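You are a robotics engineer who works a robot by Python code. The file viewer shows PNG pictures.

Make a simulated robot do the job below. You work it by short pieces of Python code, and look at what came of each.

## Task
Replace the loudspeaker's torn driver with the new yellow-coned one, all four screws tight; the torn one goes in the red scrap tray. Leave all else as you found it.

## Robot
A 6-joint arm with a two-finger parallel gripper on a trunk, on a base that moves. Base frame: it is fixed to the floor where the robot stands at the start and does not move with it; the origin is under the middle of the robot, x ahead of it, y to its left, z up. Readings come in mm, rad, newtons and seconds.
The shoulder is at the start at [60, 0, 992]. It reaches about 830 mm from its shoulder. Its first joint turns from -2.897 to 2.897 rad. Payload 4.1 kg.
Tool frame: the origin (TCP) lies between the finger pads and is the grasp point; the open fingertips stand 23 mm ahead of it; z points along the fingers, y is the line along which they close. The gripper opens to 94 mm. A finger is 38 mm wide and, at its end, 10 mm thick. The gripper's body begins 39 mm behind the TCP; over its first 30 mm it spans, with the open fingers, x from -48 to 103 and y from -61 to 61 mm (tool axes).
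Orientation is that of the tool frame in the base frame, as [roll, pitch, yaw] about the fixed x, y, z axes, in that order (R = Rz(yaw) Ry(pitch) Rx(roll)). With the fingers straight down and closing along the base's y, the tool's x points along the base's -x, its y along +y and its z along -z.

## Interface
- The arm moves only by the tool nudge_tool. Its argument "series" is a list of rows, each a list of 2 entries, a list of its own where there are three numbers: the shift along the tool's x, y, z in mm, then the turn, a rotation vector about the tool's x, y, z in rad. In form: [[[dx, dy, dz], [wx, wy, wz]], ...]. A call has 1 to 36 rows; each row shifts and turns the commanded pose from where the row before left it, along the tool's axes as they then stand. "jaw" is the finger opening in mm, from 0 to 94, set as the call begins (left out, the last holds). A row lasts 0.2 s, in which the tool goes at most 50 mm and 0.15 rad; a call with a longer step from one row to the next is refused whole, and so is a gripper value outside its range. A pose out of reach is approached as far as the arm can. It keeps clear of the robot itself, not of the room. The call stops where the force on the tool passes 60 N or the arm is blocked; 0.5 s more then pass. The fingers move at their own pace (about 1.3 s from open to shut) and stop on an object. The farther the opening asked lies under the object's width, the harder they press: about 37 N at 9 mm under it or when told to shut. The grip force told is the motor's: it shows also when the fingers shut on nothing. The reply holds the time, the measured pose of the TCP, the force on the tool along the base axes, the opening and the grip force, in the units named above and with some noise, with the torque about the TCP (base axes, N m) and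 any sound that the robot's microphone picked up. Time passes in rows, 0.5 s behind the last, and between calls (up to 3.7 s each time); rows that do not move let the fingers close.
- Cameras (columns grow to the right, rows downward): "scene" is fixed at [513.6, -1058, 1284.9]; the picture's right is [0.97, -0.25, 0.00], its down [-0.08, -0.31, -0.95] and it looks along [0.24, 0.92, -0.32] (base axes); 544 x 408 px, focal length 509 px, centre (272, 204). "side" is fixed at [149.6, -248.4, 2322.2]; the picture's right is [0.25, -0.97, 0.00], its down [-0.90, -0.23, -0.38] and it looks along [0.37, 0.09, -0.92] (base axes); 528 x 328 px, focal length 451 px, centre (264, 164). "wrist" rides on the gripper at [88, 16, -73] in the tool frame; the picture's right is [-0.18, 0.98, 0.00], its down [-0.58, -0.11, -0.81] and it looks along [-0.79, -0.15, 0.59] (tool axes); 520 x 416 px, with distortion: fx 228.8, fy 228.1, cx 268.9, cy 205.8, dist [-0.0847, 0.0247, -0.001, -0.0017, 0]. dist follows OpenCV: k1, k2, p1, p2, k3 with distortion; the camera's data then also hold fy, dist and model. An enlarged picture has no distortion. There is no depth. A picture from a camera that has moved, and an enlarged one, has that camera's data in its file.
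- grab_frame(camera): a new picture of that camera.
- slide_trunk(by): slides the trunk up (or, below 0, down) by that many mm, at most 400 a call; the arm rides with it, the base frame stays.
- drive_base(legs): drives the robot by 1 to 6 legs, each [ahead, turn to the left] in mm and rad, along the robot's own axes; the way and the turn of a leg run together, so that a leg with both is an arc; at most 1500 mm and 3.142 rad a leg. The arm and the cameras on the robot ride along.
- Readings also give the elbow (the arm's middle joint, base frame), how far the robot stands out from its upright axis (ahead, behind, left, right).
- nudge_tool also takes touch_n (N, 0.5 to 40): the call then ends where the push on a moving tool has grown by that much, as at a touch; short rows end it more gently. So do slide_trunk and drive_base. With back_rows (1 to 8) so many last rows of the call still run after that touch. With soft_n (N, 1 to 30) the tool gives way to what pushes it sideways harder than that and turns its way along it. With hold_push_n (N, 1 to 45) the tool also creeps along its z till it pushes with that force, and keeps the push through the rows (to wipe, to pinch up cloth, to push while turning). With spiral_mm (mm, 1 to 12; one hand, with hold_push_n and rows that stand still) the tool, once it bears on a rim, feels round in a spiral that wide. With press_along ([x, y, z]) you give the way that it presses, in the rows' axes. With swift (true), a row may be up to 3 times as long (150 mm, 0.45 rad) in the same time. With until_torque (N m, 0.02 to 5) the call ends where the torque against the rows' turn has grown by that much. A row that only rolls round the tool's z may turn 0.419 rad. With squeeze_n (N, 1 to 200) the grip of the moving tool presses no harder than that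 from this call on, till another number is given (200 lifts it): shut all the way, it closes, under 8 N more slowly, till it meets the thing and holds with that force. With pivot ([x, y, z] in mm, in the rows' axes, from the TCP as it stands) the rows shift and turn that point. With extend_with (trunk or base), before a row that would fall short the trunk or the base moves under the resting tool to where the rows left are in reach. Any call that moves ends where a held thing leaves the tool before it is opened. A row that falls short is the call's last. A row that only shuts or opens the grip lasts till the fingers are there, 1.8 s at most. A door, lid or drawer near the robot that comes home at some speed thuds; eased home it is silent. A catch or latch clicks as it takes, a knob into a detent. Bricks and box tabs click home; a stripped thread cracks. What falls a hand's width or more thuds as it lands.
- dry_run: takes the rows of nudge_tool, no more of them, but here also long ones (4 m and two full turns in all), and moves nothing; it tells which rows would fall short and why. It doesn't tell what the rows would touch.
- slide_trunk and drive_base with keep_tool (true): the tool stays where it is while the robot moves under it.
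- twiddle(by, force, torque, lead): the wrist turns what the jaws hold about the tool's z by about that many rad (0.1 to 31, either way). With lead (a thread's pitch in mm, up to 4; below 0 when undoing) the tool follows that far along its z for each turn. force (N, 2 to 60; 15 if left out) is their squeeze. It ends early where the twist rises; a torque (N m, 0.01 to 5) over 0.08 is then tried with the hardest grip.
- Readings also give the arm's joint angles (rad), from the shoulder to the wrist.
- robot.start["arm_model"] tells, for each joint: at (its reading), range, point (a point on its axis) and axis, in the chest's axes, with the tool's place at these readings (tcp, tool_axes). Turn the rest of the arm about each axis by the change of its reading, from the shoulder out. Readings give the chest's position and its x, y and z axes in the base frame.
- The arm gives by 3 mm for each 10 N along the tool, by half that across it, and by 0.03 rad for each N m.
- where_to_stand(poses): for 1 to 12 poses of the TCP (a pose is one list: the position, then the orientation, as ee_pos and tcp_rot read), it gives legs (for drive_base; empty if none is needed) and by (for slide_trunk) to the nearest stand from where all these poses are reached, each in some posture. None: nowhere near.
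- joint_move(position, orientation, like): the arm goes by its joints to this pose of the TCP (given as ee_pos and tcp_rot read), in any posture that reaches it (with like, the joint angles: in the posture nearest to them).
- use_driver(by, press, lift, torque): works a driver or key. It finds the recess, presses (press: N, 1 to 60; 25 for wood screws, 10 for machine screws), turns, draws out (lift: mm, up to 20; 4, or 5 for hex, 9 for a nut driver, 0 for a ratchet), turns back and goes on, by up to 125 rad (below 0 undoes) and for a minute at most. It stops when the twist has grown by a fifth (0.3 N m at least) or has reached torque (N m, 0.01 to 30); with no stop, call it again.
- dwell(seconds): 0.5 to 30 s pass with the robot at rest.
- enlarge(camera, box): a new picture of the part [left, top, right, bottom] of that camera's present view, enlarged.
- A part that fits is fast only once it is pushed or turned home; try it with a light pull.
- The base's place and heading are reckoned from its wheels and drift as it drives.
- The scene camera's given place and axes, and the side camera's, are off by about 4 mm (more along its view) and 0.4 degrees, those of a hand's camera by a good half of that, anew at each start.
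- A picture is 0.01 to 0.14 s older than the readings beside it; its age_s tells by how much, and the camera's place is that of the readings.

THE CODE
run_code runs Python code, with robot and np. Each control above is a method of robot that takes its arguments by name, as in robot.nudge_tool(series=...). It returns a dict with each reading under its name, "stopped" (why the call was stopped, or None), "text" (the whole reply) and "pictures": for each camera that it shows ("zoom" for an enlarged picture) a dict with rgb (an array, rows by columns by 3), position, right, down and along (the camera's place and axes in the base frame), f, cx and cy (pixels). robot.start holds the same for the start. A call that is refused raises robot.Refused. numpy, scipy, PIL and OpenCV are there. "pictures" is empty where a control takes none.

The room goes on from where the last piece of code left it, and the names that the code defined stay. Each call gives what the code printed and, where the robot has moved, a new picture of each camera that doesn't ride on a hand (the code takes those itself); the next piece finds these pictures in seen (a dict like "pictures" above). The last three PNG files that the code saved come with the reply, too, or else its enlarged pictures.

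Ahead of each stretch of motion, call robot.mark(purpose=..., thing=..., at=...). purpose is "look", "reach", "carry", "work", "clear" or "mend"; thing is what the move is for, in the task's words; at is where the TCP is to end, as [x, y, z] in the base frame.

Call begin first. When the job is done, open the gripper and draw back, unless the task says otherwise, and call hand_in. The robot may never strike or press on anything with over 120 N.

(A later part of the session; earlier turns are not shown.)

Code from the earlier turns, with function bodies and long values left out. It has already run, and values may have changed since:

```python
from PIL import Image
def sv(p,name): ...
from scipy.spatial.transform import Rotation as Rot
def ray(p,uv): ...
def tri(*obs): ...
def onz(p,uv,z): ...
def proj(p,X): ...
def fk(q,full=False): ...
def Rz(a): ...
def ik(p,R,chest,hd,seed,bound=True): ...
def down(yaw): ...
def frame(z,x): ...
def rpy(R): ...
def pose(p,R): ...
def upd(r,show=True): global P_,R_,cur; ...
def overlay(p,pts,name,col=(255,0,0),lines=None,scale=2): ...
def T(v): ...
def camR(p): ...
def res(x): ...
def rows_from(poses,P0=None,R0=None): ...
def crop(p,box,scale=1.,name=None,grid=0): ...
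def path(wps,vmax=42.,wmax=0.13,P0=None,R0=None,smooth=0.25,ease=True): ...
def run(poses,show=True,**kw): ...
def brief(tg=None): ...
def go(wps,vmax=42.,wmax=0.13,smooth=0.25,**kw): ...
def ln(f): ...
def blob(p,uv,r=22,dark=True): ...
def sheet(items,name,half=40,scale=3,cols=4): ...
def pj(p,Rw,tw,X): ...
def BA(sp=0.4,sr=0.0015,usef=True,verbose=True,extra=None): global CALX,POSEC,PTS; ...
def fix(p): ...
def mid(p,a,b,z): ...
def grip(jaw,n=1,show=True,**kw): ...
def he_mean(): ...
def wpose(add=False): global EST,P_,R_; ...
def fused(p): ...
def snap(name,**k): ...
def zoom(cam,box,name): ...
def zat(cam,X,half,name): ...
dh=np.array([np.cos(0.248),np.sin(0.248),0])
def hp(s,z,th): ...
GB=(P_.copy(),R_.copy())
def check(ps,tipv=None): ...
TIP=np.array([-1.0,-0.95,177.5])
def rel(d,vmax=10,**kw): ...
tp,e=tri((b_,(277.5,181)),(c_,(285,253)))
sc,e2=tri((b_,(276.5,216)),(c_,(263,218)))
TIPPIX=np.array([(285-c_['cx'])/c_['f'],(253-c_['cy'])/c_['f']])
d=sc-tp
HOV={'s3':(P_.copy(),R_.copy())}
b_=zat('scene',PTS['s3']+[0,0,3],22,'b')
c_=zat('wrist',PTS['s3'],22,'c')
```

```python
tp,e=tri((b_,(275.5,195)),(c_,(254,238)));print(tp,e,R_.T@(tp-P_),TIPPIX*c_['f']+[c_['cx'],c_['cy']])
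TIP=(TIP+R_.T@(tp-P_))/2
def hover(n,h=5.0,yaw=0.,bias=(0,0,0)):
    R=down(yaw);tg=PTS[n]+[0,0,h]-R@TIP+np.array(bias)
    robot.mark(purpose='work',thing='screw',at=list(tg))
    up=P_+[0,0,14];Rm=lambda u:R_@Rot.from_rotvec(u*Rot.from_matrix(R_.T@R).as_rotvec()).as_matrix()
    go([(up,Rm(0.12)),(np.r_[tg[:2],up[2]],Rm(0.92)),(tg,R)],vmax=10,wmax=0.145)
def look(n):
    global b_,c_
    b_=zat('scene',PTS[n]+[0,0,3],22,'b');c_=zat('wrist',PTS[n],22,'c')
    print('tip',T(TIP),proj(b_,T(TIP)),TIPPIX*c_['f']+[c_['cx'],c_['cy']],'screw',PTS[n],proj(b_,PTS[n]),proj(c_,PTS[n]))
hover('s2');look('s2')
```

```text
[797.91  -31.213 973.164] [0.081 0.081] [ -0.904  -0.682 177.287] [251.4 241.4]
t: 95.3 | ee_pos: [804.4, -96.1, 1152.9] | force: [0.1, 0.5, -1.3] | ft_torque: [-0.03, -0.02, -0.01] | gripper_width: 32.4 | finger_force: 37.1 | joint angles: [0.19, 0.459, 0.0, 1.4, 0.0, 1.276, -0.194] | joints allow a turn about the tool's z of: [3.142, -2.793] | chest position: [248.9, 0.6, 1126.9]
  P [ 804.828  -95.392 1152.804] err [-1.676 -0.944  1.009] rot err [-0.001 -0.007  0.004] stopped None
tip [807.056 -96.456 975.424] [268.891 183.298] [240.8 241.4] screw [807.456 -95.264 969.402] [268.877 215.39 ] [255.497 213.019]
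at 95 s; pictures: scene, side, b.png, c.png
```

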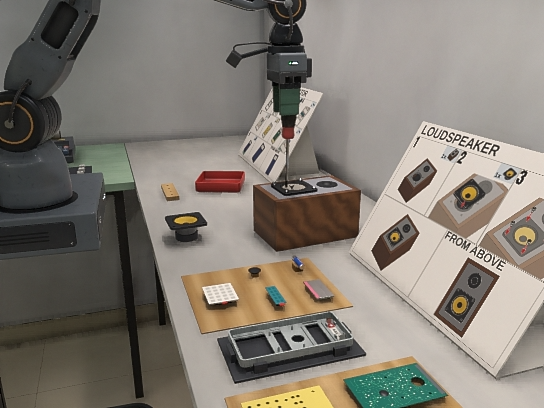

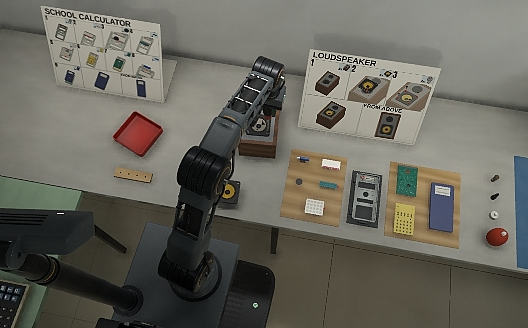

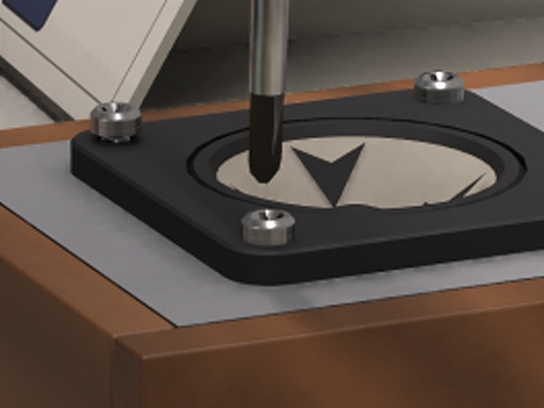

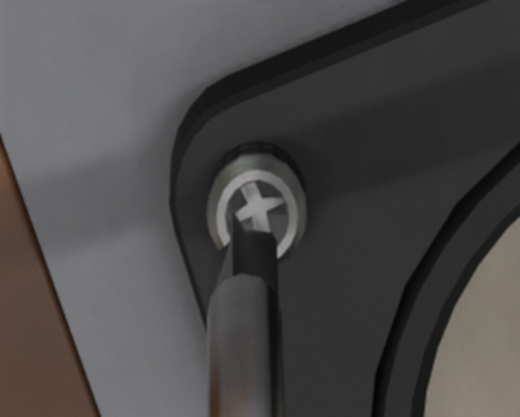

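```python
TIPPIX=np.array([(243.5-c_['cx'])/c_['f'],(238-c_['cy'])/c_['f']])
def offs(tb,sb,scw):
    tp,e=tri((b_,tb),(c_,TIPPIX*c_['f']+[c_['cx'],c_['cy']]));sc,e2=tri((b_,sb),(c_,scw));print('tip',tp,'screw',sc,e,e2,'d',sc-tp);return sc-tp
d=offs((263.5,183),(268,214.5),(258,217))
rel([d[0],d[1],d[2]+4.5])
HOV['s2']=(P_.copy(),R_.copy())
upd(robot.use_driver(by=-11.3,press=10,lift=4),False);wpose();brief();look('s2')
```

```text
tip [806.616 -96.185 975.582] screw [807.551 -95.052 969.553] [0.43 0.43] [0.189 0.189] d [ 0.935  1.133 -6.03 ]
t: 95.9 | ee_pos: [804.2, -93.7, 1152.4] | force: [-0.8, 0.2, -1.4] | ft_torque: [0.02, -0.01, 0.02] | gripper_width: 32.4 | finger_force: 36.9 | joint angles: [0.187, 0.461, 0.0, 1.401, 0.0, 1.272, -0.194] | joints allow a turn about the tool's z of: [3.142, -2.793] | chest position: [249.1, 0.5, 1126.9]
  P [ 805.102  -93.754 1151.71 ] err [-0.661  0.505  0.435] rot err [0.001 0.    0.002] stopped None
t: 152.8 | ee_pos: [805.2, -93.8, 1146.7] | force: [0.1, 0.5, -0.1] | ft_torque: [-0.01, 0.01, 0.03] | gripper_width: 32.4 | finger_force: 37.1 | joint angles: [0.183, 0.473, 0.0, 1.396, -0.007, 1.271, -2.091] | chest position: [249.1, 0.5, 1126.9] | turned: -11.275
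tip [807.098 -93.542 969.436] [263.929 212.444] [265.6 238. ] screw [807.456 -95.264 969.402] [268.877 215.39 ] [262.394 214.136]
at 153 s; pictures: scene, side, b.png, c.png
```

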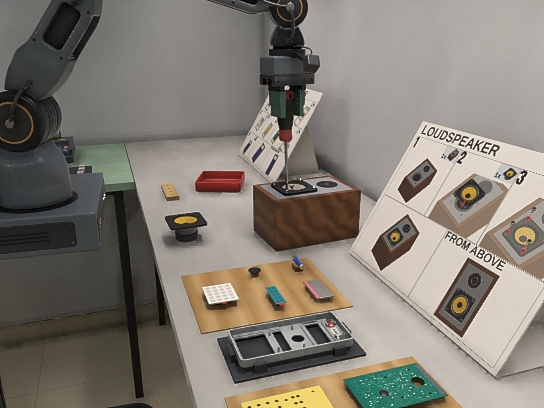

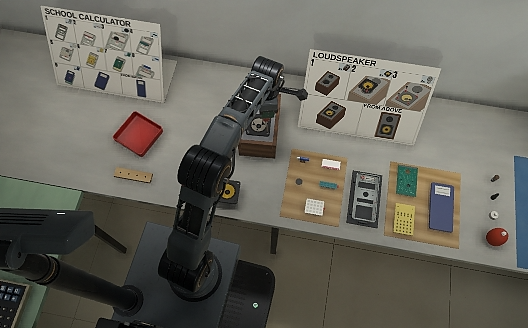

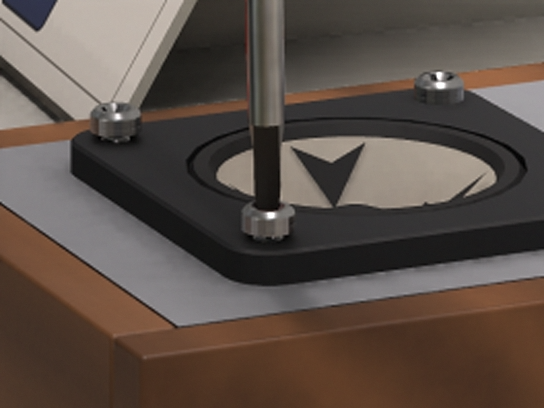

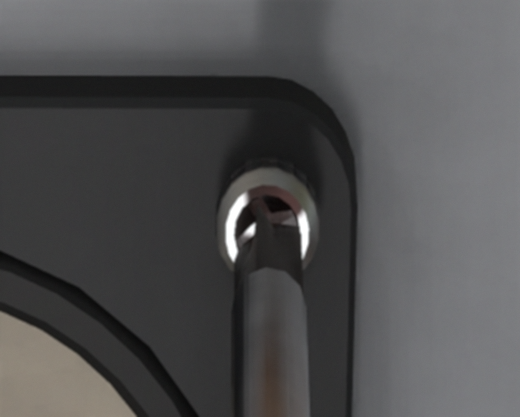

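```python
def hover(n,h=5.0,yaw=0.,bias=(0,0,0),lift=16):
    R=down(yaw);tg=PTS[n]+[0,0,h]-R@TIP+np.array(bias)
    robot.mark(purpose='work',thing='screw',at=list(tg))
    up=P_+[0,0,lift];Rm=lambda u:R_@Rot.from_rotvec(u*Rot.from_matrix(R_.T@R).as_rotvec()).as_matrix()
    go([(up,R_),(np.r_[tg[:2],max(up[2],tg[2]+8)],Rm(0.97)),(tg,R)],vmax=8,wmax=0.145)
TIP=np.array([-0.3,-0.7,177.3])
hover('s1');look('s1')
```

```text
t: 156.9 | ee_pos: [870.8, -85.7, 1152.3] | force: [0.2, -0.2, -1.5] | ft_torque: [0.01, -0.02, -0.01] | gripper_width: 32.4 | finger_force: 37.1 | joint angles: [0.152, 0.712, 0.0, 0.997, 0.003, 1.436, -0.159] | joints allow a turn about the tool's z of: [3.142, -2.793] | chest position: [249.0, 0.6, 1126.9]
  P [ 872.087  -85.285 1152.545] err [ 1.928 -0.026  0.59 ] rot err [0.004 0.002 0.006] stopped None
tip [872.068 -85.205 975.243] [279.1   186.332] [276.603 261.536] screw [870.46  -85.959 969.655] [270.901 219.405] [262.781 209.567]
at 157 s; pictures: scene, side, b.png, c.png
```

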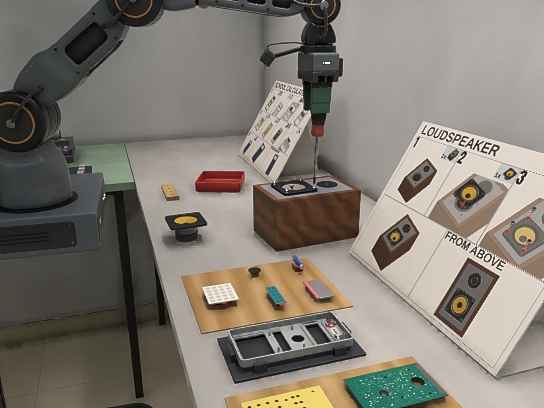

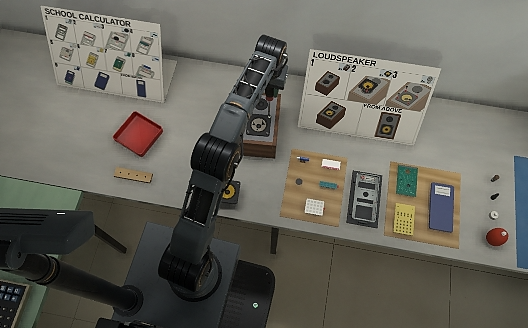

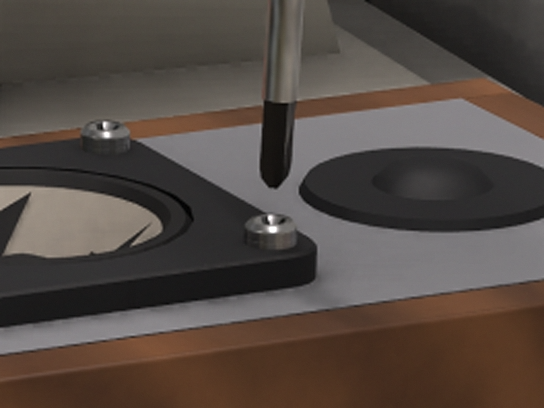

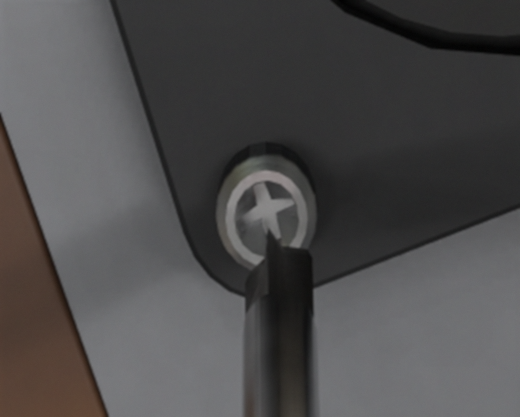

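```python
TIPPIX=np.array([(278.5-c_['cx'])/c_['f'],(254-c_['cy'])/c_['f']])
d=offs((273.5,188.5),(271,219),(266.5,218))
rel([d[0],d[1],d[2]+4.5])
HOV['s1']=(P_.copy(),R_.copy())
upd(robot.use_driver(by=-11.3,press=10,lift=4),False);wpose();brief();look('s1')
```

```text
tip [871.768 -84.75  974.922] screw [870.853 -85.677 969.7  ] [0.543 0.543] [0.274 0.274] d [-0.916 -0.927 -5.222]
t: 157.5 | ee_pos: [869.7, -87.5, 1150.7] | force: [-0.1, -0.7, -1.3] | ft_torque: [-0.01, -0.01, 0.01] | gripper_width: 32.4 | finger_force: 36.4 | joint angles: [0.155, 0.712, 0.0, 1.002, 0.003, 1.431, -0.164] | joints allow a turn about the tool's z of: [3.142, -2.793] | chest position: [249.2, 0.5, 1126.9]
  P [ 870.819  -87.434 1151.07 ] err [-0.353 -1.222 -0.753] rot err [-0.001  0.     0.001] stopped None
t: 218.5 | ee_pos: [869.4, -86.9, 1150.4] | force: [-0.8, 0.4, -0.8] | ft_torque: [0.0, -0.02, 0.05] | gripper_width: 32.2 | finger_force: 36.9 | joint angles: [0.152, 0.705, 0.0, 1.016, 0.002, 1.421, -2.222] | chest position: [249.1, 0.5, 1126.9] | turned: -9.879
tip [870.604 -85.215 972.593] [270.678 201.771] [256.001 230.447] screw [870.46  -85.959 969.655] [270.901 219.405] [256.188 207.527]
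at 218 s; pictures: scene, side, b.png, c.png
```

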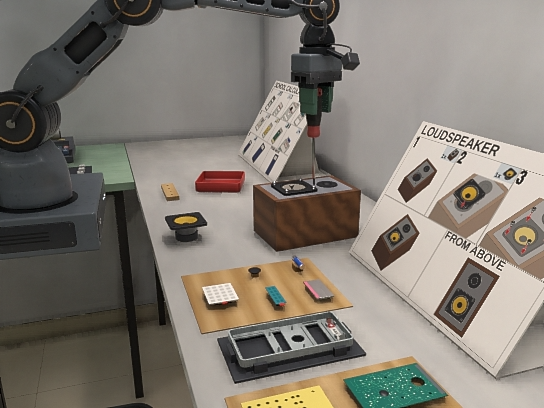

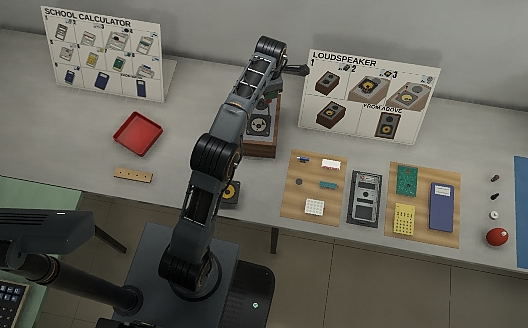

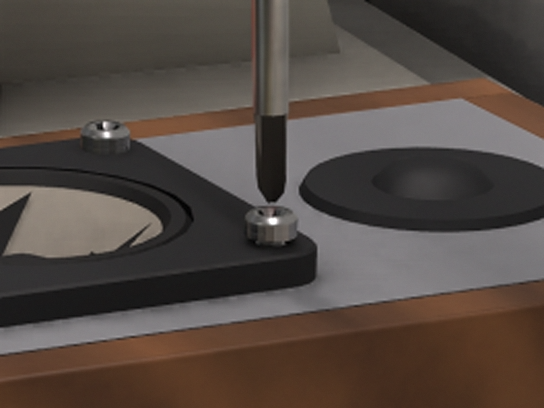

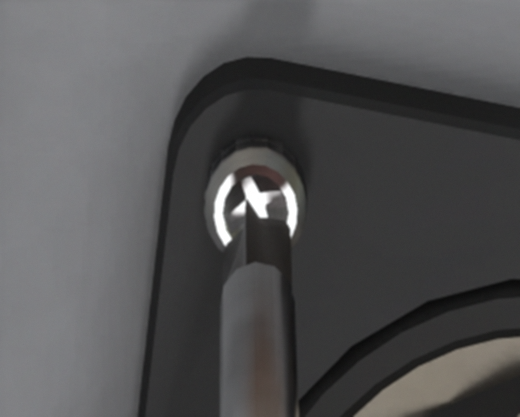

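```python
tp,e=tri((b_,(271,202.5)),(c_,(257,225)));print(tp,e,R_.T@(tp-P_));TIP=(TIP+R_.T@(tp-P_))/2
hover('s0',lift=12);look('s0')
```

```text
[870.378 -85.727 972.654] [0.1 0.1] [  0.041  -0.257 177.238]
t: 222.4 | ee_pos: [860.4, -21.5, 1152.6] | force: [0.3, 0.2, -0.3] | ft_torque: [0.04, -0.01, 0.0] | gripper_width: 32.2 | finger_force: 36.9 | joint angles: [0.038, 0.642, 0.0, 1.115, 0.0, 1.386, -0.042] | joints allow a turn about the tool's z of: [2.967, -2.967] | chest position: [249.3, 0.5, 1126.9]
  P [ 861.759  -21.317 1151.822] err [ 0.798  0.81  -0.037] rot err [-0.     0.001  0.001] stopped None
tip [861.63  -21.861 974.553] [267.854 197.197] [267.5 242.5] screw [861.09  -22.605 969.589] [265.835 224.94 ] [256.384 211.949]
at 222 s; pictures: scene, side, b.png, c.png
```

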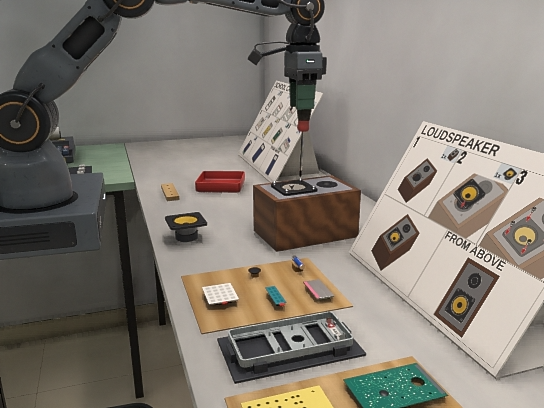

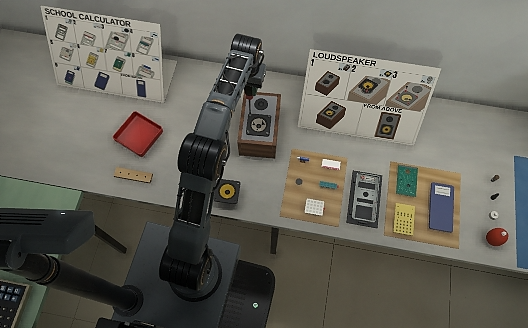

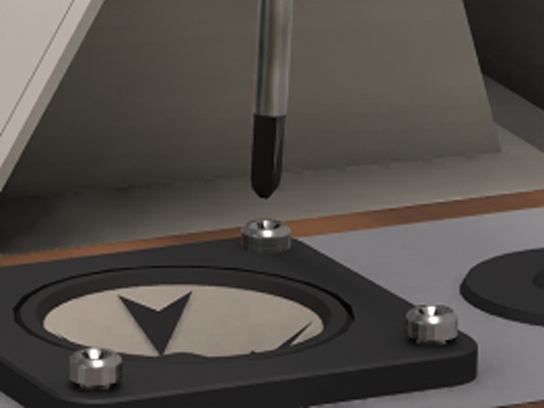

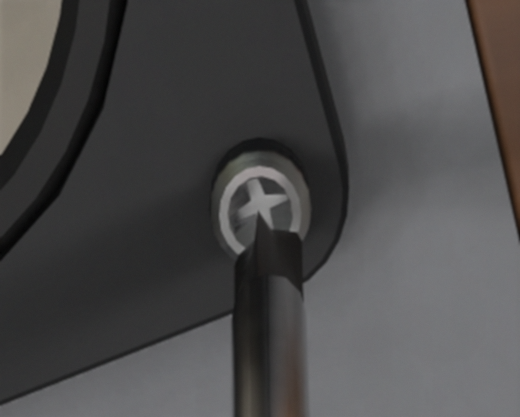

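```python
TIPPIX=np.array([(267.5-c_['cx'])/c_['f'],(237-c_['cy'])/c_['f']])
d=offs((264.5,198),(266.5,224.5),(261,214))
HOV['s0']=(P_.copy(),R_.copy())
upd(robot.use_driver(by=-11.3,press=10,lift=4),False);wpose();brief();look('s0')
```

```text
tip [861.319 -21.618 974.439] screw [861.335 -22.233 969.55 ] [0.244 0.244] [0.004 0.004] d [ 0.016 -0.615 -4.889]
t: 279.8 | ee_pos: [860.4, -23.1, 1149.7] | force: [-0.1, 0.5, -1.3] | ft_torque: [0.0, 0.02, -0.03] | gripper_width: 32.2 | finger_force: 37.0 | joint angles: [0.04, 0.648, 0.0, 1.114, 0.002, 1.389, -2.217] | chest position: [249.1, 0.6, 1126.9] | turned: -9.879
tip [859.933 -21.737 972.397] [258.508 209.185] [267.5 237. ] screw [861.09  -22.605 969.589] [265.835 224.94 ] [257.48  209.506]
at 280 s; pictures: scene, side, b.png, c.png
```

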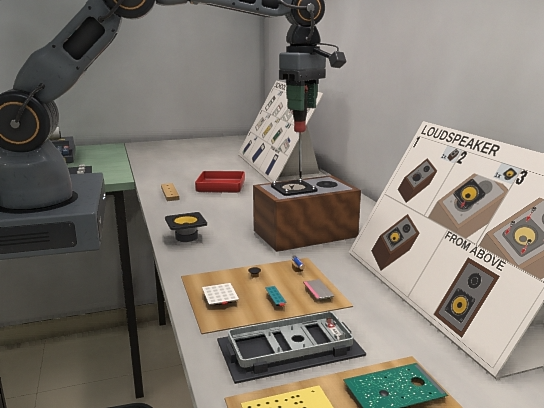

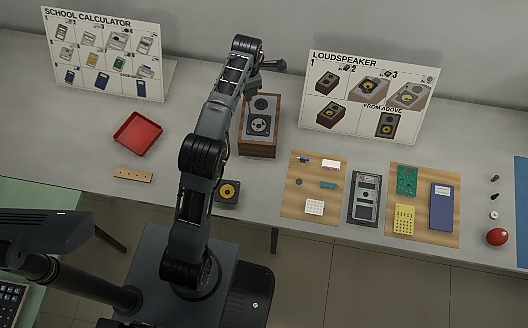

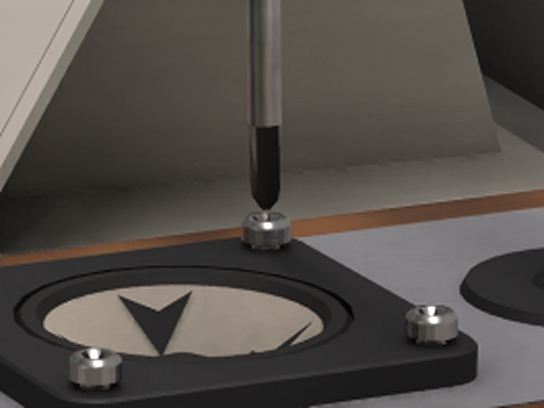

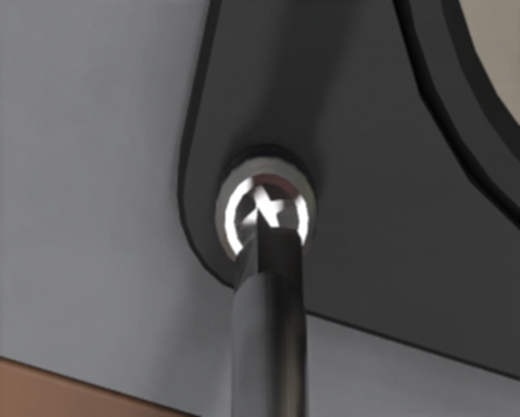

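```python
tp,e=tri((b_,(265.5,209.5)),(c_,(266.5,233)));print(tp,e,R_.T@(tp-P_));TIP=(TIP+R_.T@(tp-P_))/2
Pg,Rg=GB
ps=path([(P_+[0,0,30],R_),([620,320,1125],down(2.75)),(Pg+[0,0,70],Rg),(Pg+[0,0,9],Rg)],vmax=36,wmax=0.135,smooth=0.4)
print(len(ps));check(ps,TIP)
```

```text
[860.524 -22.454 972.624] [0.493 0.493] [  0.795  -0.555 177.036]
28
[[  0.04   0.63   1.09   0.     1.43  -2.22   0.   859.52 -21.08 988.43]
 [  0.01   0.58   1.14   0.     1.43  -2.22   0.   847.72  -4.24 999.63]
 [ -0.04   0.51   1.27   0.     1.37  -2.21   0.   828.04  23.84 995.17]
 [ -0.1    0.45   1.37   0.     1.33  -2.2    0.   808.35  51.94 990.68]
 [ -0.16   0.4    1.46   0.     1.28  -2.19   0.   789.49  79.35 985.92]
 [ -0.23   0.35   1.55  -0.     1.24  -2.17   0.   772.25 105.41 980.61]
 [ -0.29   0.31   1.62  -0.01   1.19  -2.14   0.   756.67 130.21 974.8 ]
 [ -0.36   0.28   1.69  -0.03   1.14  -2.11   0.   742.75 153.82 968.55]
 [ -0.43   0.25   1.75  -0.05   1.08  -2.08   0.   730.5  176.32 961.93]
 [ -0.5    0.22   1.81  -0.08   1.02  -2.03   0.   719.9  197.8  955.04]
 [ -0.58   0.21   1.86  -0.13   0.96  -1.98   0.   710.95 218.32 948.01]
 [ -0.65   0.2    1.9   -0.18   0.9   -1.91   0.   703.59 237.96 940.97]
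 [ -0.73   0.19   1.95  -0.26   0.84  -1.83   0.   697.78 256.8  934.09]
 [ -0.8    0.19   1.99  -0.35   0.78  -1.72   0.   693.43 274.92 927.53]
 [ -0.88   0.2    2.02  -0.47   0.73  -1.59   0.   690.42 292.39 921.48]
 [ -0.96   0.22   2.06  -0.62   0.7   -1.44   0.   688.6  309.28 916.12]
 [ -1.03   0.25   2.09  -0.8    0.68  -1.26   0.   687.79 325.64 911.66]
 [ -1.11   0.28   2.11  -0.98   0.68  -1.06   0.   687.75 341.55 908.26]
 [ -1.18   0.33   2.13  -1.17   0.71  -0.87   0.   688.19 357.04 906.11]
 [ -1.24   0.39   2.14  -1.34   0.77  -0.69   0.   688.77 372.14 905.32]
 [ -1.31   0.46   2.15  -1.48   0.85  -0.54   0.   689.12 386.86 906.01]
 [ -1.36   0.55   2.14  -1.6    0.96  -0.42   0.   688.8  401.2  908.2 ]
 [ -1.41   0.64   2.13  -1.69   1.08  -0.32   0.   687.34 415.11 911.88]
 [ -1.46   0.74   2.1   -1.76   1.2   -0.25   0.   683.89 428.94 916.7 ]
 [ -1.49   0.85   2.06  -1.81   1.32  -0.2    0.   678.25 442.11 919.11]
 [ -1.51   0.96   2.01  -1.84   1.41  -0.16   0.   673.44 450.61 908.08]
 [ -1.52   1.07   1.94  -1.85   1.44  -0.13   0.   671.33 453.88 882.45]
 [ -1.52   1.13   1.91  -1.85   1.45  -0.11   0.   671.31 453.92 865.22]]
every row is in reach
at 280 s; pictures: scene, side
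```

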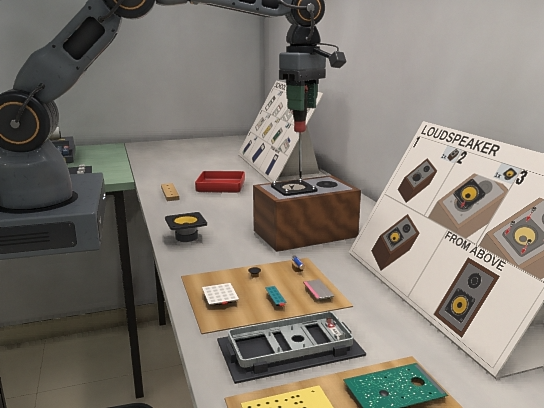

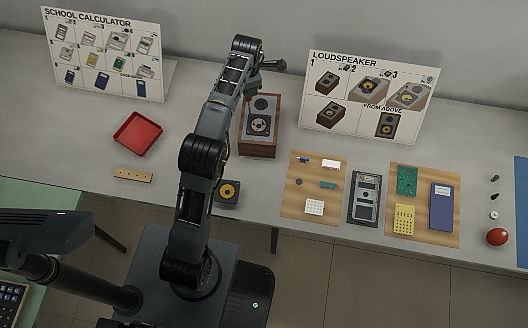

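```python
robot.mark(purpose='carry',thing='screwdriver',at=list(Pg))
go([(P_+[0,0,30],R_),([620,320,1135],down(2.75)),(Pg+[0,0,80],Rg),(Pg+[0,0,9],Rg)],vmax=36,wmax=0.135,smooth=0.4)
go([(Pg+[0,0,-3],Rg)],vmax=2.5,touch_n=2.5)
zoom('wrist',[150,0,400,220],'a');zat('scene',P_+[60,0,0],55,'b');
```

```text
t: 285.9 | ee_pos: [500.2, 414.1, 880.5] | force: [-0.5, -0.6, -0.3] | ft_torque: [-0.01, 0.06, -0.02] | gripper_width: 32.2 | finger_force: 37.5 | joint angles: [-1.515, 1.134, 0.0, 1.892, -1.852, 1.45, -0.115] | joints allow a turn about the tool's z of: [2.967, -2.793] | chest position: [249.0, 0.7, 1126.9]
  P [500.921 414.246 880.257] err [ 0.939  2.504 -0.827] rot err [ 0.002 -0.003 -0.002] stopped None
t: 287.5 | ee_pos: [500.1, 409.7, 872.0] | force: [-0.4, -0.3, 1.2] | ft_torque: [0.0, 0.02, 0.02] | gripper_width: 32.2 | finger_force: 37.1 | joint angles: [-1.518, 1.155, 0.0, 1.894, -1.861, 1.456, -0.094] | joints allow a turn about the tool's z of: [2.967, -2.793] | chest position: [249.0, 0.6, 1126.9] | stopped in row 6: the force on the tool changed by as much as was asked; the commanded pose now lies on the row's line, as far along as the tool got
  P [499.643 409.769 871.931] err [-0.339 -1.973  2.847] rot err [ 0.002 -0.003  0.006] stopped stopped in row 6: the force on the tool changed by as much as was asked; the commanded pose now lies on the row's line, as far along as the tool got
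at 288 s; pictures: scene, side, a.png, b.png
```

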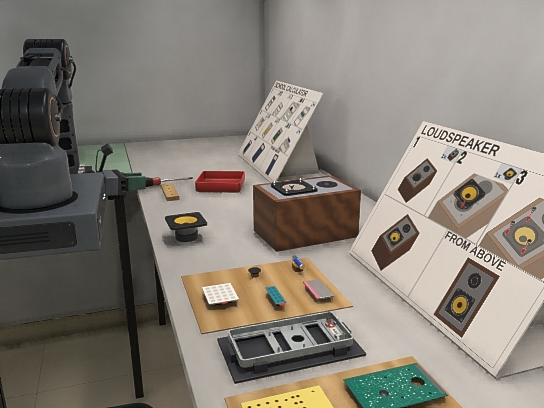

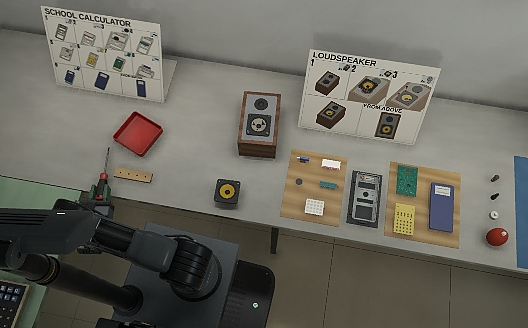

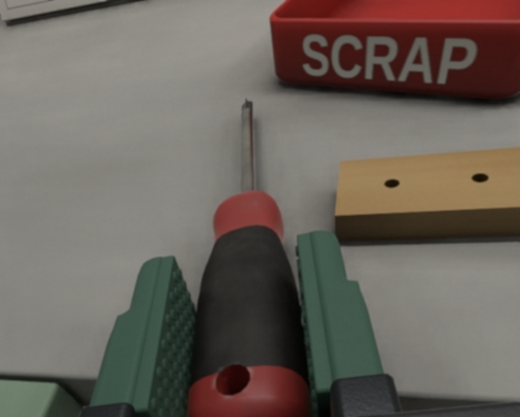

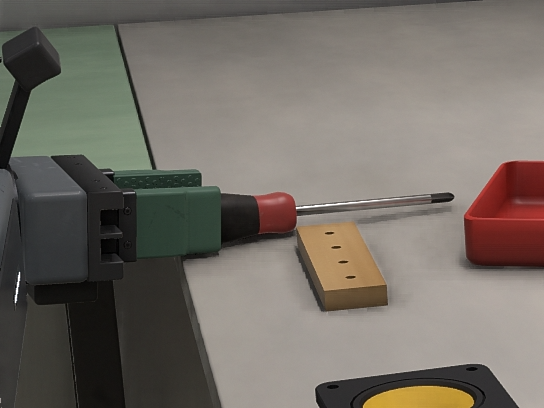

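```python
robot.mark(purpose='clear',thing='screwdriver',at=list(P_+[0,0,60]))
grip(52,show=False);GB2=(P_.copy(),R_.copy())
go([(P_+[0,0,55]-8*dh,R_)],vmax=25)
zat('side',Pg+[70,15,0],45,'a')
def above(n,dz): return PTS[n]+[0,0,23+dz]
robot.mark(purpose='reach',thing='screw',at=list(above('s3',-3)))
ps=path([([600,300,1030],down(2.2)),(above('s3',50),down(0.1)),(above('s3',13),down(0))],vmax=36,wmax=0.145,smooth=0.4)
check(ps,np.array([0,0,23.]))
```

```text
t: 289.6 | ee_pos: [491.6, 409.6, 927.7] | force: [-1.0, -0.1, 0.3] | ft_torque: [0.0, -0.03, -0.01] | gripper_width: 52.6 | finger_force: 0.1 | joint angles: [-1.538, 0.979, 0.0, 2.012, -1.834, 1.442, -0.152] | joints allow a turn about the tool's z of: [3.142, -2.793] | chest position: [249.0, 0.8, 1126.9]
  P [492.183 409.117 927.692] err [0.38  1.146 0.881] rot err [-0.002  0.001  0.001] stopped None
[[  -1.53    0.94    2.03   -1.8     1.39   -0.14    0.    518.59  409.73  928.43]
 [  -1.5     0.86    2.05   -1.73    1.29   -0.14    0.    526.69  399.89  933.96]
 [  -1.47    0.79    2.08   -1.66    1.18   -0.15    0.    534.43  390.17  939.49]
 [  -1.43    0.71    2.09   -1.58    1.08   -0.18    0.    541.88  380.42  944.99]
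 [  -1.38    0.64    2.11   -1.49    0.99   -0.21    0.    549.31  370.17  950.36]
 [  -1.33    0.58    2.12   -1.4     0.91   -0.26    0.    556.79  359.4   955.59]
 [  -1.27    0.53    2.12   -1.29    0.84   -0.32    0.    564.36  348.1   960.69]
 [  -1.22    0.48    2.12   -1.17    0.78   -0.39    0.    572.09  336.29  965.67]
 [  -1.15    0.44    2.12   -1.05    0.74   -0.47    0.    580.01  323.95  970.5 ]
 [  -1.09    0.41    2.12   -0.92    0.71   -0.55    0.    588.16  311.09  975.19]
 [  -1.02    0.38    2.11   -0.79    0.69   -0.63    0.    596.6   297.69  979.7 ]
 [  -0.95    0.36    2.11   -0.66    0.68   -0.7     0.    605.33  283.74  984.04]
 [  -0.88    0.34    2.1    -0.54    0.68   -0.77    0.    614.4   269.23  988.18]
 [  -0.81    0.32    2.09   -0.44    0.69   -0.82    0.    623.83  254.13  992.1 ]
 [  -0.74    0.31    2.08   -0.34    0.71   -0.86    0.    633.63  238.44  995.78]
 [  -0.67    0.31    2.07   -0.26    0.72   -0.88    0.    643.81  222.12  999.21]
 [  -0.6     0.3     2.05   -0.19    0.75   -0.89    0.    654.38  205.17 1002.36]
 [  -0.53    0.31    2.04   -0.14    0.77   -0.88    0.    665.35  187.55 1005.22]
 [  -0.46    0.31    2.02   -0.09    0.79   -0.86    0.    676.71  169.24 1007.78]
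 [  -0.39    0.32    2.     -0.06    0.81   -0.83    0.    688.47  150.23 1010.02]
 [  -0.33    0.33    1.97   -0.03    0.83   -0.78    0.    700.6   130.48 1011.94]
 [  -0.27    0.35    1.94   -0.01    0.85   -0.73    0.    713.11  109.98 1013.52]
 [  -0.21    0.37    1.91   -0.      0.87   -0.65    0.    725.98   88.71 1014.76]
 [  -0.15    0.39    1.87    0.      0.88   -0.57    0.    739.16   66.67 1015.67]
 [  -0.1     0.42    1.83    0.      0.9    -0.49    0.    752.41   44.44 1016.49]
 [  -0.05    0.45    1.78    0.      0.92   -0.4     0.    765.67   22.21 1017.32]
 [   0.      0.48    1.72    0.      0.94   -0.3     0.    778.93   -0.02 1018.14]
 [   0.05    0.52    1.66    0.      0.96   -0.21    0.    791.58  -21.23 1017.33]
 [   0.07    0.57    1.64    0.      0.93   -0.11    0.    797.73  -31.54  999.  ]
 [   0.07    0.59    1.65    0.      0.89   -0.07    0.    798.02  -32.03  982.33]]
every row is in reach
at 290 s; pictures: scene, side, a.png
```

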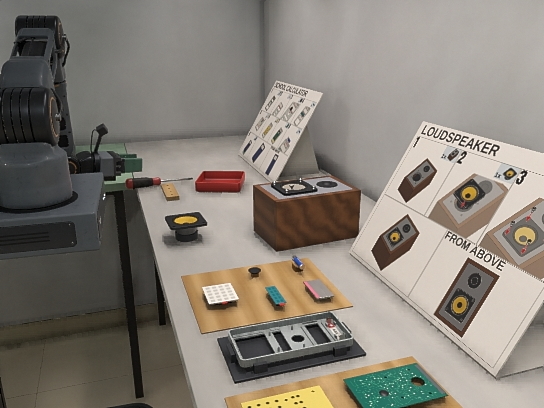

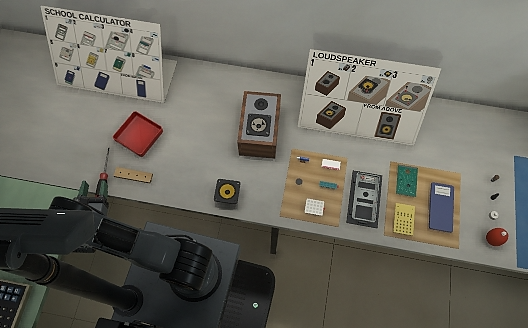

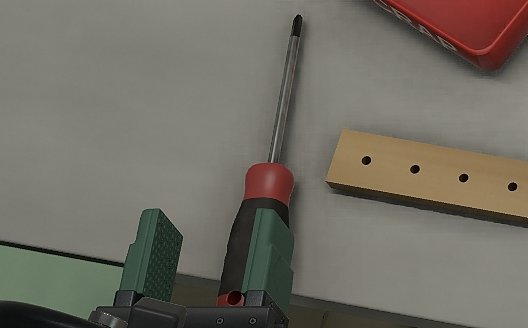

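```python
run(ps,jaw=20)
HZ={'s3':970.9,'s2':970.8,'s1':970.8,'s0':970.8}
def lookf(X,hw=32):
    global b_,c_
    b_=zat('scene',X+[0,0,8],22,'b');c_=zat('wrist',(X+T([0,0,23]))/2,hw,'c')
    ax=T([0,0,(P_[2]-X[2])]);print('axis',ax,'pix',proj(c_,ax),'target pix',proj(c_,X),proj(b_,X))
    w=cur['gripper_width']/2
    overlay(c_,[ax]+[T([sx*18.5,sy*(w+0.6),23]) for sx in(1,-1) for sy in (1,-1)],'c.png',scale=1)
    overlay(b_,[ax]+[T([sx*18.5,sy*(w+t),23]) for sx in(1,-1) for sy in (1,-1) for t in (0.6,9)],'b.png',scale=1)
lookf(np.r_[PTS['s3'][:2],HZ['s3']],45)
```

```text
t: 296.0 | ee_pos: [794.8, -33.8, 1005.2] | force: [0.6, 1.3, 0.8] | ft_torque: [-0.03, -0.01, 0.02] | gripper_width: 20.3 | finger_force: 0.0 | joint angles: [0.07, 0.59, 0.0, 1.663, 0.0, 0.888, -0.063] | joints allow a turn about the tool's z of: [2.967, -2.967] | chest position: [248.8, 0.6, 1126.9]
  P [ 795.085  -33.584 1005.052] err [-2.939 -1.553 -0.281] rot err [ 0.    -0.    -0.007] stopped None
axis [795.09  -33.568 970.9  ] pix [247.215 166.423] target pix [267.334 187.101] [276.891 245.482]
at 296 s; pictures: scene, side, c.png, b.png
```

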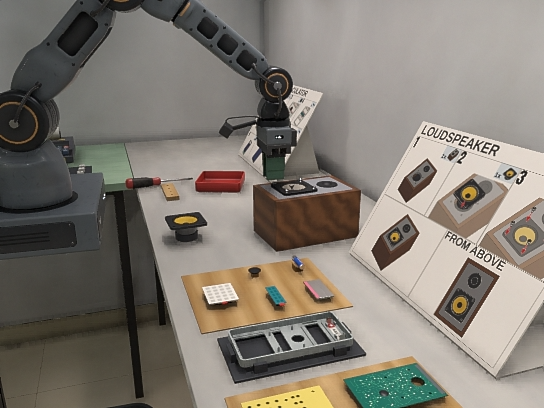

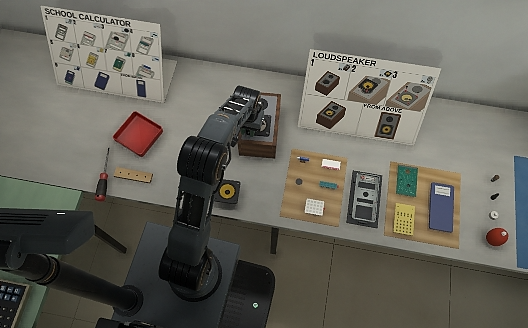

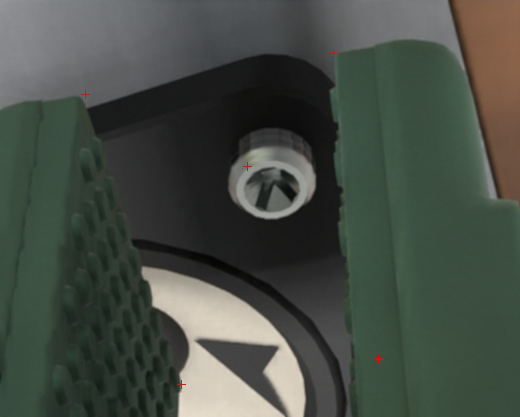

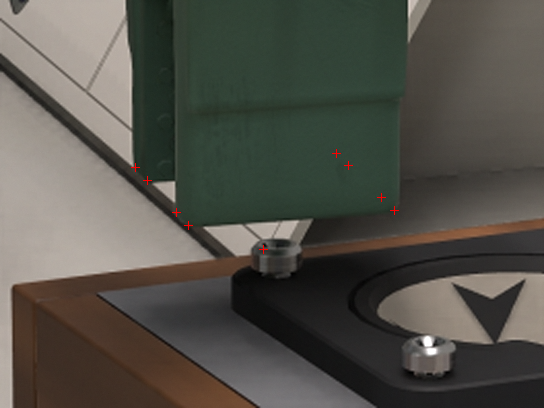

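```python
def skew(v): return np.array([[0,-v[2],v[1]],[v[2],0,-v[0]],[-v[1],v[0],0]])
KF=dict(p=P_.copy(),R=R_.copy(),C=np.diag([.8,.8,.5,.003,.003,.003])**2)
def kf_meas():
    A=np.eye(6);A[:3,3:]=-skew(R_[:,2]*170)
    N=A@np.diag([.6,.6,.45,.003,.003,.004])**2@A.T+np.diag([0,0,0,1e-3,1e-3,1e-3])**2
    y=np.r_[P_-KF['p'],Rot.from_matrix(R_@KF['R'].T).as_rotvec()];K=KF['C']@np.linalg.inv(KF['C']+N);x=K@y
    KF['p']=KF['p']+x[:3];KF['R']=Rot.from_rotvec(x[3:]).as_matrix()@KF['R'];KF['C']=(np.eye(6)-K)@KF['C']
def kf_reset(): 
    KF.update(p=P_.copy(),R=R_.copy(),C=np.diag([9,9,9,.05,.05,.05])**2);kf_meas()
def run(poses,show=True,**kw):
    rows=rows_from(poses,KF['p'],KF['R'])
    nch=int(np.ceil(len(rows)/36));sz=int(np.ceil(len(rows)/nch))
    for i in range(0,len(rows),sz):
        r=robot.nudge_tool(series=rows[i:i+sz],**kw);kw.pop('jaw',None)
        upd(r,False);wpose()
        pe,Re=poses[min(i+sz,len(rows))-1];d=pe-KF['p'];A=np.eye(6);A[:3,3:]=-skew(d)
        KF['C']=A@KF['C']@A.T+np.diag([.15,.15,.15,3e-4,3e-4,3e-4])**2;KF['p']=pe.copy();KF['R']=Re.copy()
        if r['stopped']:
            u=d/max(np.linalg.norm(d),1e-6);KF['C'][:3,:3]+=np.outer(u,u)*400
            if Rot.from_matrix(R_@Re.T).magnitude()>0.02 or np.linalg.norm(np.cross(P_-pe,u))>4: kf_reset();break
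        if any(k in kw for k in('soft_n','hold_push_n','spiral_mm')): KF['C'][:3,:3]+=np.eye(3)*100
        kf_meas()
        if r['stopped']: break
    if show: brief(poses[-1]);print('  cmd-meas',KF['p']-P_,Rot.from_matrix(KF['R']@R_.T).as_rotvec())
    return r
def plan(wps,vmax=42.,wmax=0.13,smooth=0.25): return path(wps,vmax,wmax,KF['p'],KF['R'],smooth=smooth)
def go(wps,vmax=42.,wmax=0.13,smooth=0.25,**kw): return run(plan(wps,vmax,wmax,smooth),**kw)
def rel(d,vmax=10,**kw): return go([(KF['p']+np.array(d,float),KF['R'])],vmax=vmax,**kw)
def intool(p,uv,z):
    X=onz(p,uv,z);ax=T([0,0,(P_[2]-z)/-R_[2,2]]);print('seen',X,'off axis (base)',(X-ax)[:2],'tool',R_.T@(X-P_));return X,X-ax
X,d=intool(c_,(272,190.5),HZ['s3']);print(tri((c_,(272,190.5)),(b_,(276.5,245.5))))
go([(np.r_[X[:2],HZ['s3']-4.0+23],down(0))],vmax=5,touch_n=3)
lookf(X,45)
```

```text
seen [798.541 -31.637 970.9  ] off axis (base) [3.452 1.931] tool [-3.437  1.957 34.154]
(array([798.243, -31.611, 970.914]), array([0.225, 0.225]))
t: 297.4 | ee_pos: [799.4, -33.0, 990.7] | force: [0.2, -0.5, 0.2] | ft_torque: [0.04, 0.03, 0.01] | gripper_width: 20.3 | finger_force: 0.1 | joint angles: [0.066, 0.627, 0.0, 1.655, 0.0, 0.862, -0.07] | joints allow a turn about the tool's z of: [2.967, -2.793] | chest position: [249.0, 0.6, 1126.9]
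  P [799.327 -32.057 989.976] err [ 0.786 -0.42   0.076] rot err [-0.    -0.001  0.003] stopped None
  cmd-meas [-0.364  0.187 -0.033] [ 0.     0.001 -0.002]
axis [799.34  -32.059 970.9  ] pix [258.509 227.908] target pix [261.411 220.918] [266.728 244.664]
at 297 s; pictures: scene, side, c.png, b.png
```

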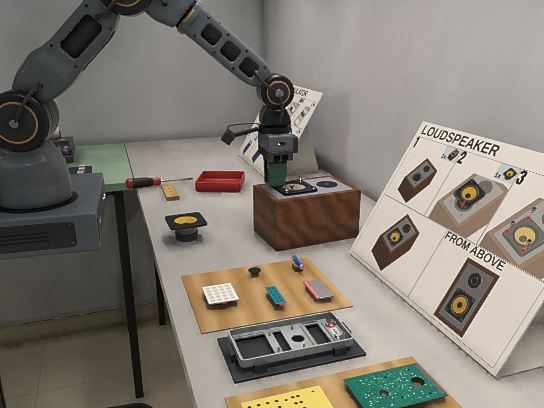

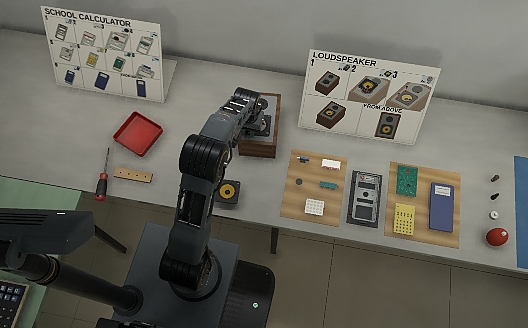

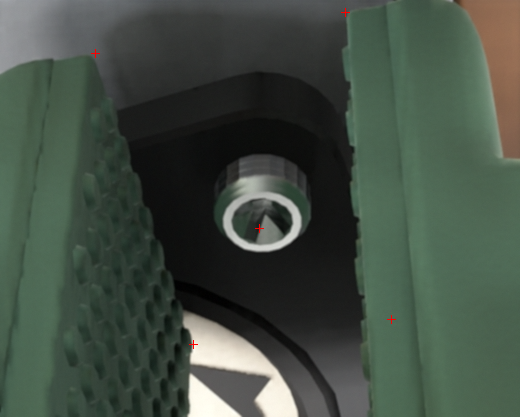

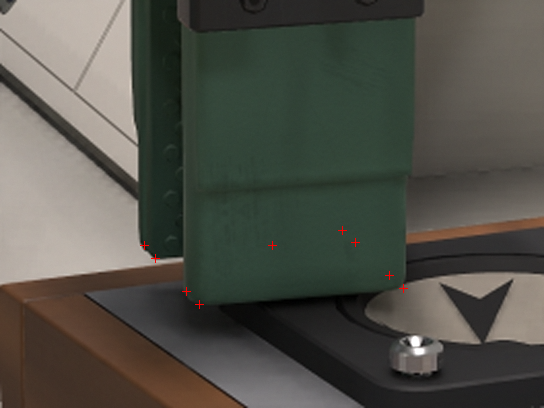

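```python
robot.mark(purpose='work',thing='screw',at=list(P_+[0,0,4]))
upd(robot.twiddle(by=-31,force=15,lead=-0.8),False);wpose();kf_reset();brief();print(P_,cur['stopped'])
lookf(T([0,0,19]),45)
```

```text
t: 329.5 | ee_pos: [797.6, -32.1, 996.4] | force: [-0.2, -0.6, 0.2] | ft_torque: [-0.03, -0.04, 0.01] | gripper_width: 8.3 | finger_force: 26.2 | joint angles: [0.066, 0.614, 0.0, 1.651, 0.007, 0.883, -2.534] | chest position: [249.1, 0.6, 1126.9] | fingers rolled: -15.01 | strokes: 6 | stopped: it has come off its thread and is still held
[797.917 -31.787 996.59 ] it has come off its thread and is still held
axis [797.812 -31.686 977.591] pix [258.508 228.47 ] target pix [258.508 228.466] [275.22  245.754]
at 330 s; pictures: scene, side, c.png, b.png
```

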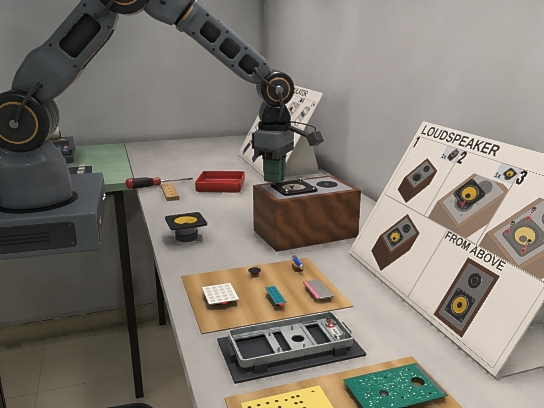

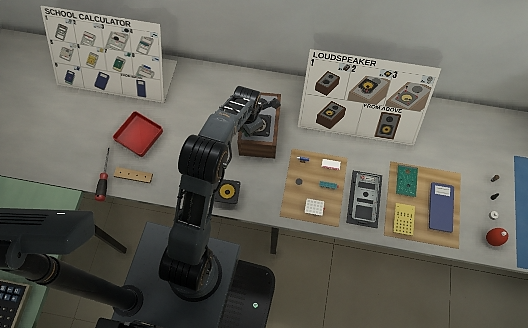

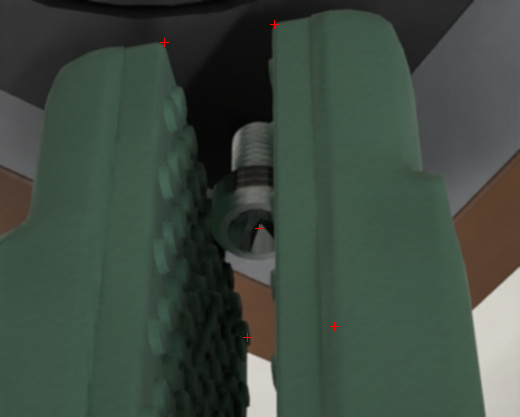

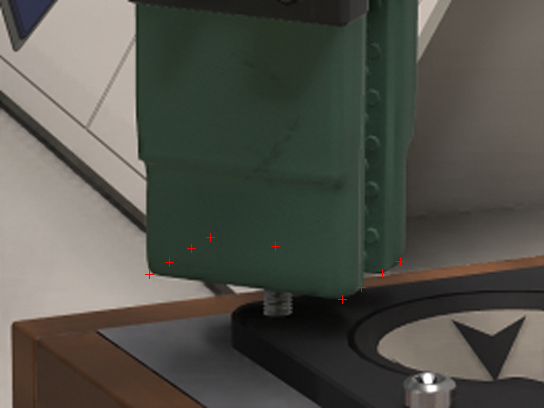

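```python
def toblock(b,yaw=0.06):
    tg=PTS[b]+[0,0,38];R=down(yaw)
    robot.mark(purpose='carry',thing='screw',at=list(PTS[b]+[0,0,24]))
    p,Rk=KF['p'],KF['R'];Rm=lambda u:Rk@Rot.from_rotvec(u*Rot.from_matrix(Rk.T@R).as_rotvec()).as_matrix()
    a=np.r_[p[:2],1030];ps=path([(p+[0,0,8],Rk)],5,0.1,p,Rk,ease=False)
    ps+=path([(a,Rk),(np.r_[(a[:2]*0.6+tg[:2]*0.4),1025],Rm(0.4)),(tg+[0,0,35],R),(tg+[0,0,4],R)],30,0.145,ps[-1][0],Rk,smooth=0.4)+[(tg,R)]
    run(ps)
def looks(X,hw=40):
    global b_,c_
    b_=zat('scene',X+[0,0,6],16,'b');c_=zat('wrist',(X+T([0,0,23]))/2,hw,'c')
    ax=T([0,0,(P_[2]-X[2])]);print('axis',ax,'pix',proj(c_,ax),'target pix',proj(c_,X),proj(b_,X),'head pix',proj(c_,T([0,0,19])),'tip pix',proj(c_,T([0,0,33])),proj(b_,T([0,0,33])))
    for p,n in((b_,'b'),(c_,'c')): Image.fromarray((255*(p['rgb']/255.)**0.7).astype(np.uint8)).save(n+'.png')
toblock('b3');looks(PTS['b3'])
```

```text
t: 334.5 | ee_pos: [594.0, 285.0, 900.2] | force: [0.1, -0.2, 0.2] | ft_torque: [0.02, 0.0, -0.02] | gripper_width: 8.3 | finger_force: 25.6 | joint angles: [-0.784, 0.632, 0.0, 2.025, 0.007, 0.483, 0.717] | joints allow a turn about the tool's z of: [2.269, -3.665] | chest position: [249.0, 0.6, 1126.9]
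  P [593.959 285.239 899.666] err [-0.787 -0.064 -0.035] rot err [ 0.003 -0.001 -0.   ] stopped None
  cmd-meas [ 0.166 -0.249  0.088] [-0.003  0.     0.002]
axis [593.98  285.367 861.702] pix [259.121 153.795] target pix [259.462 160.778] [272.799 242.37 ] head pix [258.697 295.593] tip pix [259.017 188.571] [266.319 214.886]
at 335 s; pictures: scene, side, b.png, c.png
```

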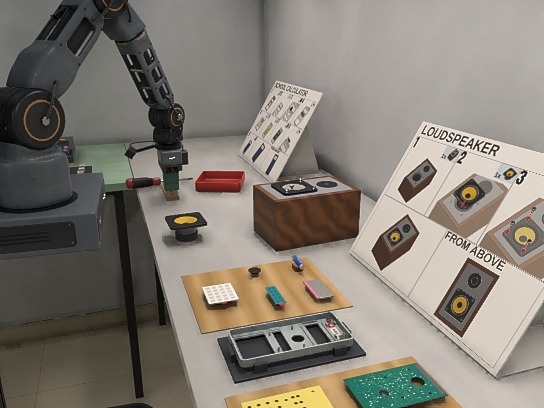

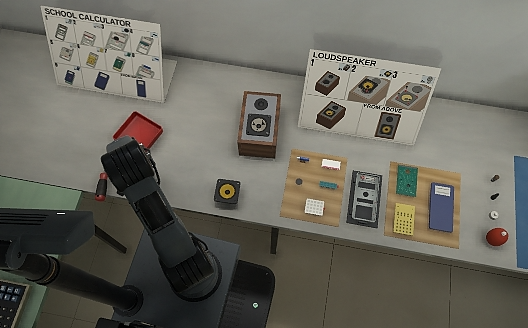

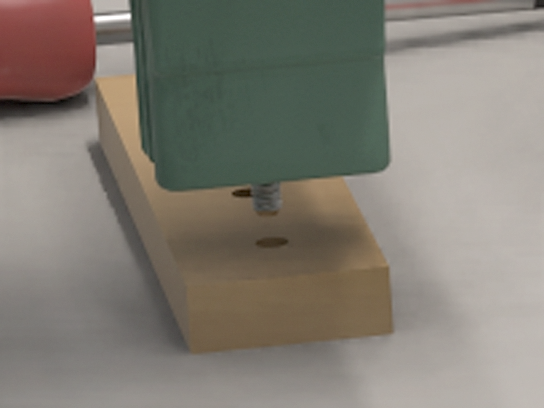

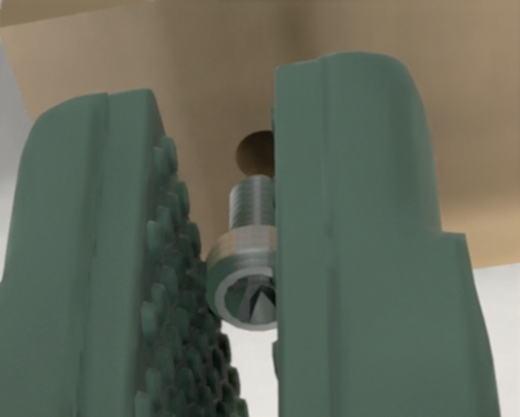

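```python
def offs2(tb,tw,hb,hw):
    tp,e=tri((b_,tb),(c_,tw));h,e2=tri((b_,hb),(c_,hw));print('tip',tp,R_.T@(tp-P_),'hole',h,e,e2,'d',h-tp);return h-tp
d=offs2((267,212),(256,196),(272,242.3),(264.5,154))
def insert(d,depth,tn=2.0):
    p,Rk=KF['p'],KF['R']
    ps=[(p+[d[0],d[1],d[2]*0.4],Rk),(p+[d[0],d[1],d[2]*0.8],Rk)]
    n=int(np.ceil((depth-d[2]*0.2)/1.8))
    ps+=[(p+[d[0],d[1],z],Rk) for z in np.linspace(d[2]*0.8,d[2]-depth,n+1)[1:]]
    return run(ps,touch_n=tn)
insert(d,8.5);looks(PTS['b3'])
```

```text
tip [594.16  285.038 867.311] [-0.164 -0.321 32.354] hole [594.494 285.846 861.437] [0.07 0.07] [0.189 0.189] d [ 0.334  0.809 -5.874]
t: 335.9 | ee_pos: [594.9, 284.9, 894.2] | force: [0.6, 0.1, 0.9] | ft_torque: [-0.02, -0.03, 0.03] | gripper_width: 8.3 | finger_force: 25.7 | joint angles: [-0.782, 0.649, 0.0, 2.014, 0.007, 0.475, 0.714] | joints allow a turn about the tool's z of: [2.269, -3.665] | chest position: [249.0, 0.6, 1126.9] | stopped in row 5: the force on the tool changed by as much as was asked; the commanded pose now lies on the row's line, as far along as the tool got
  P [596.022 285.72  894.134] err [ 1.564 -0.078  8.753] rot err [ 0.004  0.    -0.002] stopped stopped in row 5: the force on the tool changed by as much as was asked; the commanded pose now lies on the row's line, as far along as the tool got
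  cmd-meas [-0.905 -0.26  -0.012] [-0.003 -0.001  0.   ]
axis [596.031 285.874 861.702] pix [265.205 179.084] target pix [256.987 168.009] [272.799 242.37 ] head pix [264.897 282.173] tip pix [265.217 175.003] [280.384 243.95 ]
at 336 s; pictures: scene, side, b.png, c.png
```

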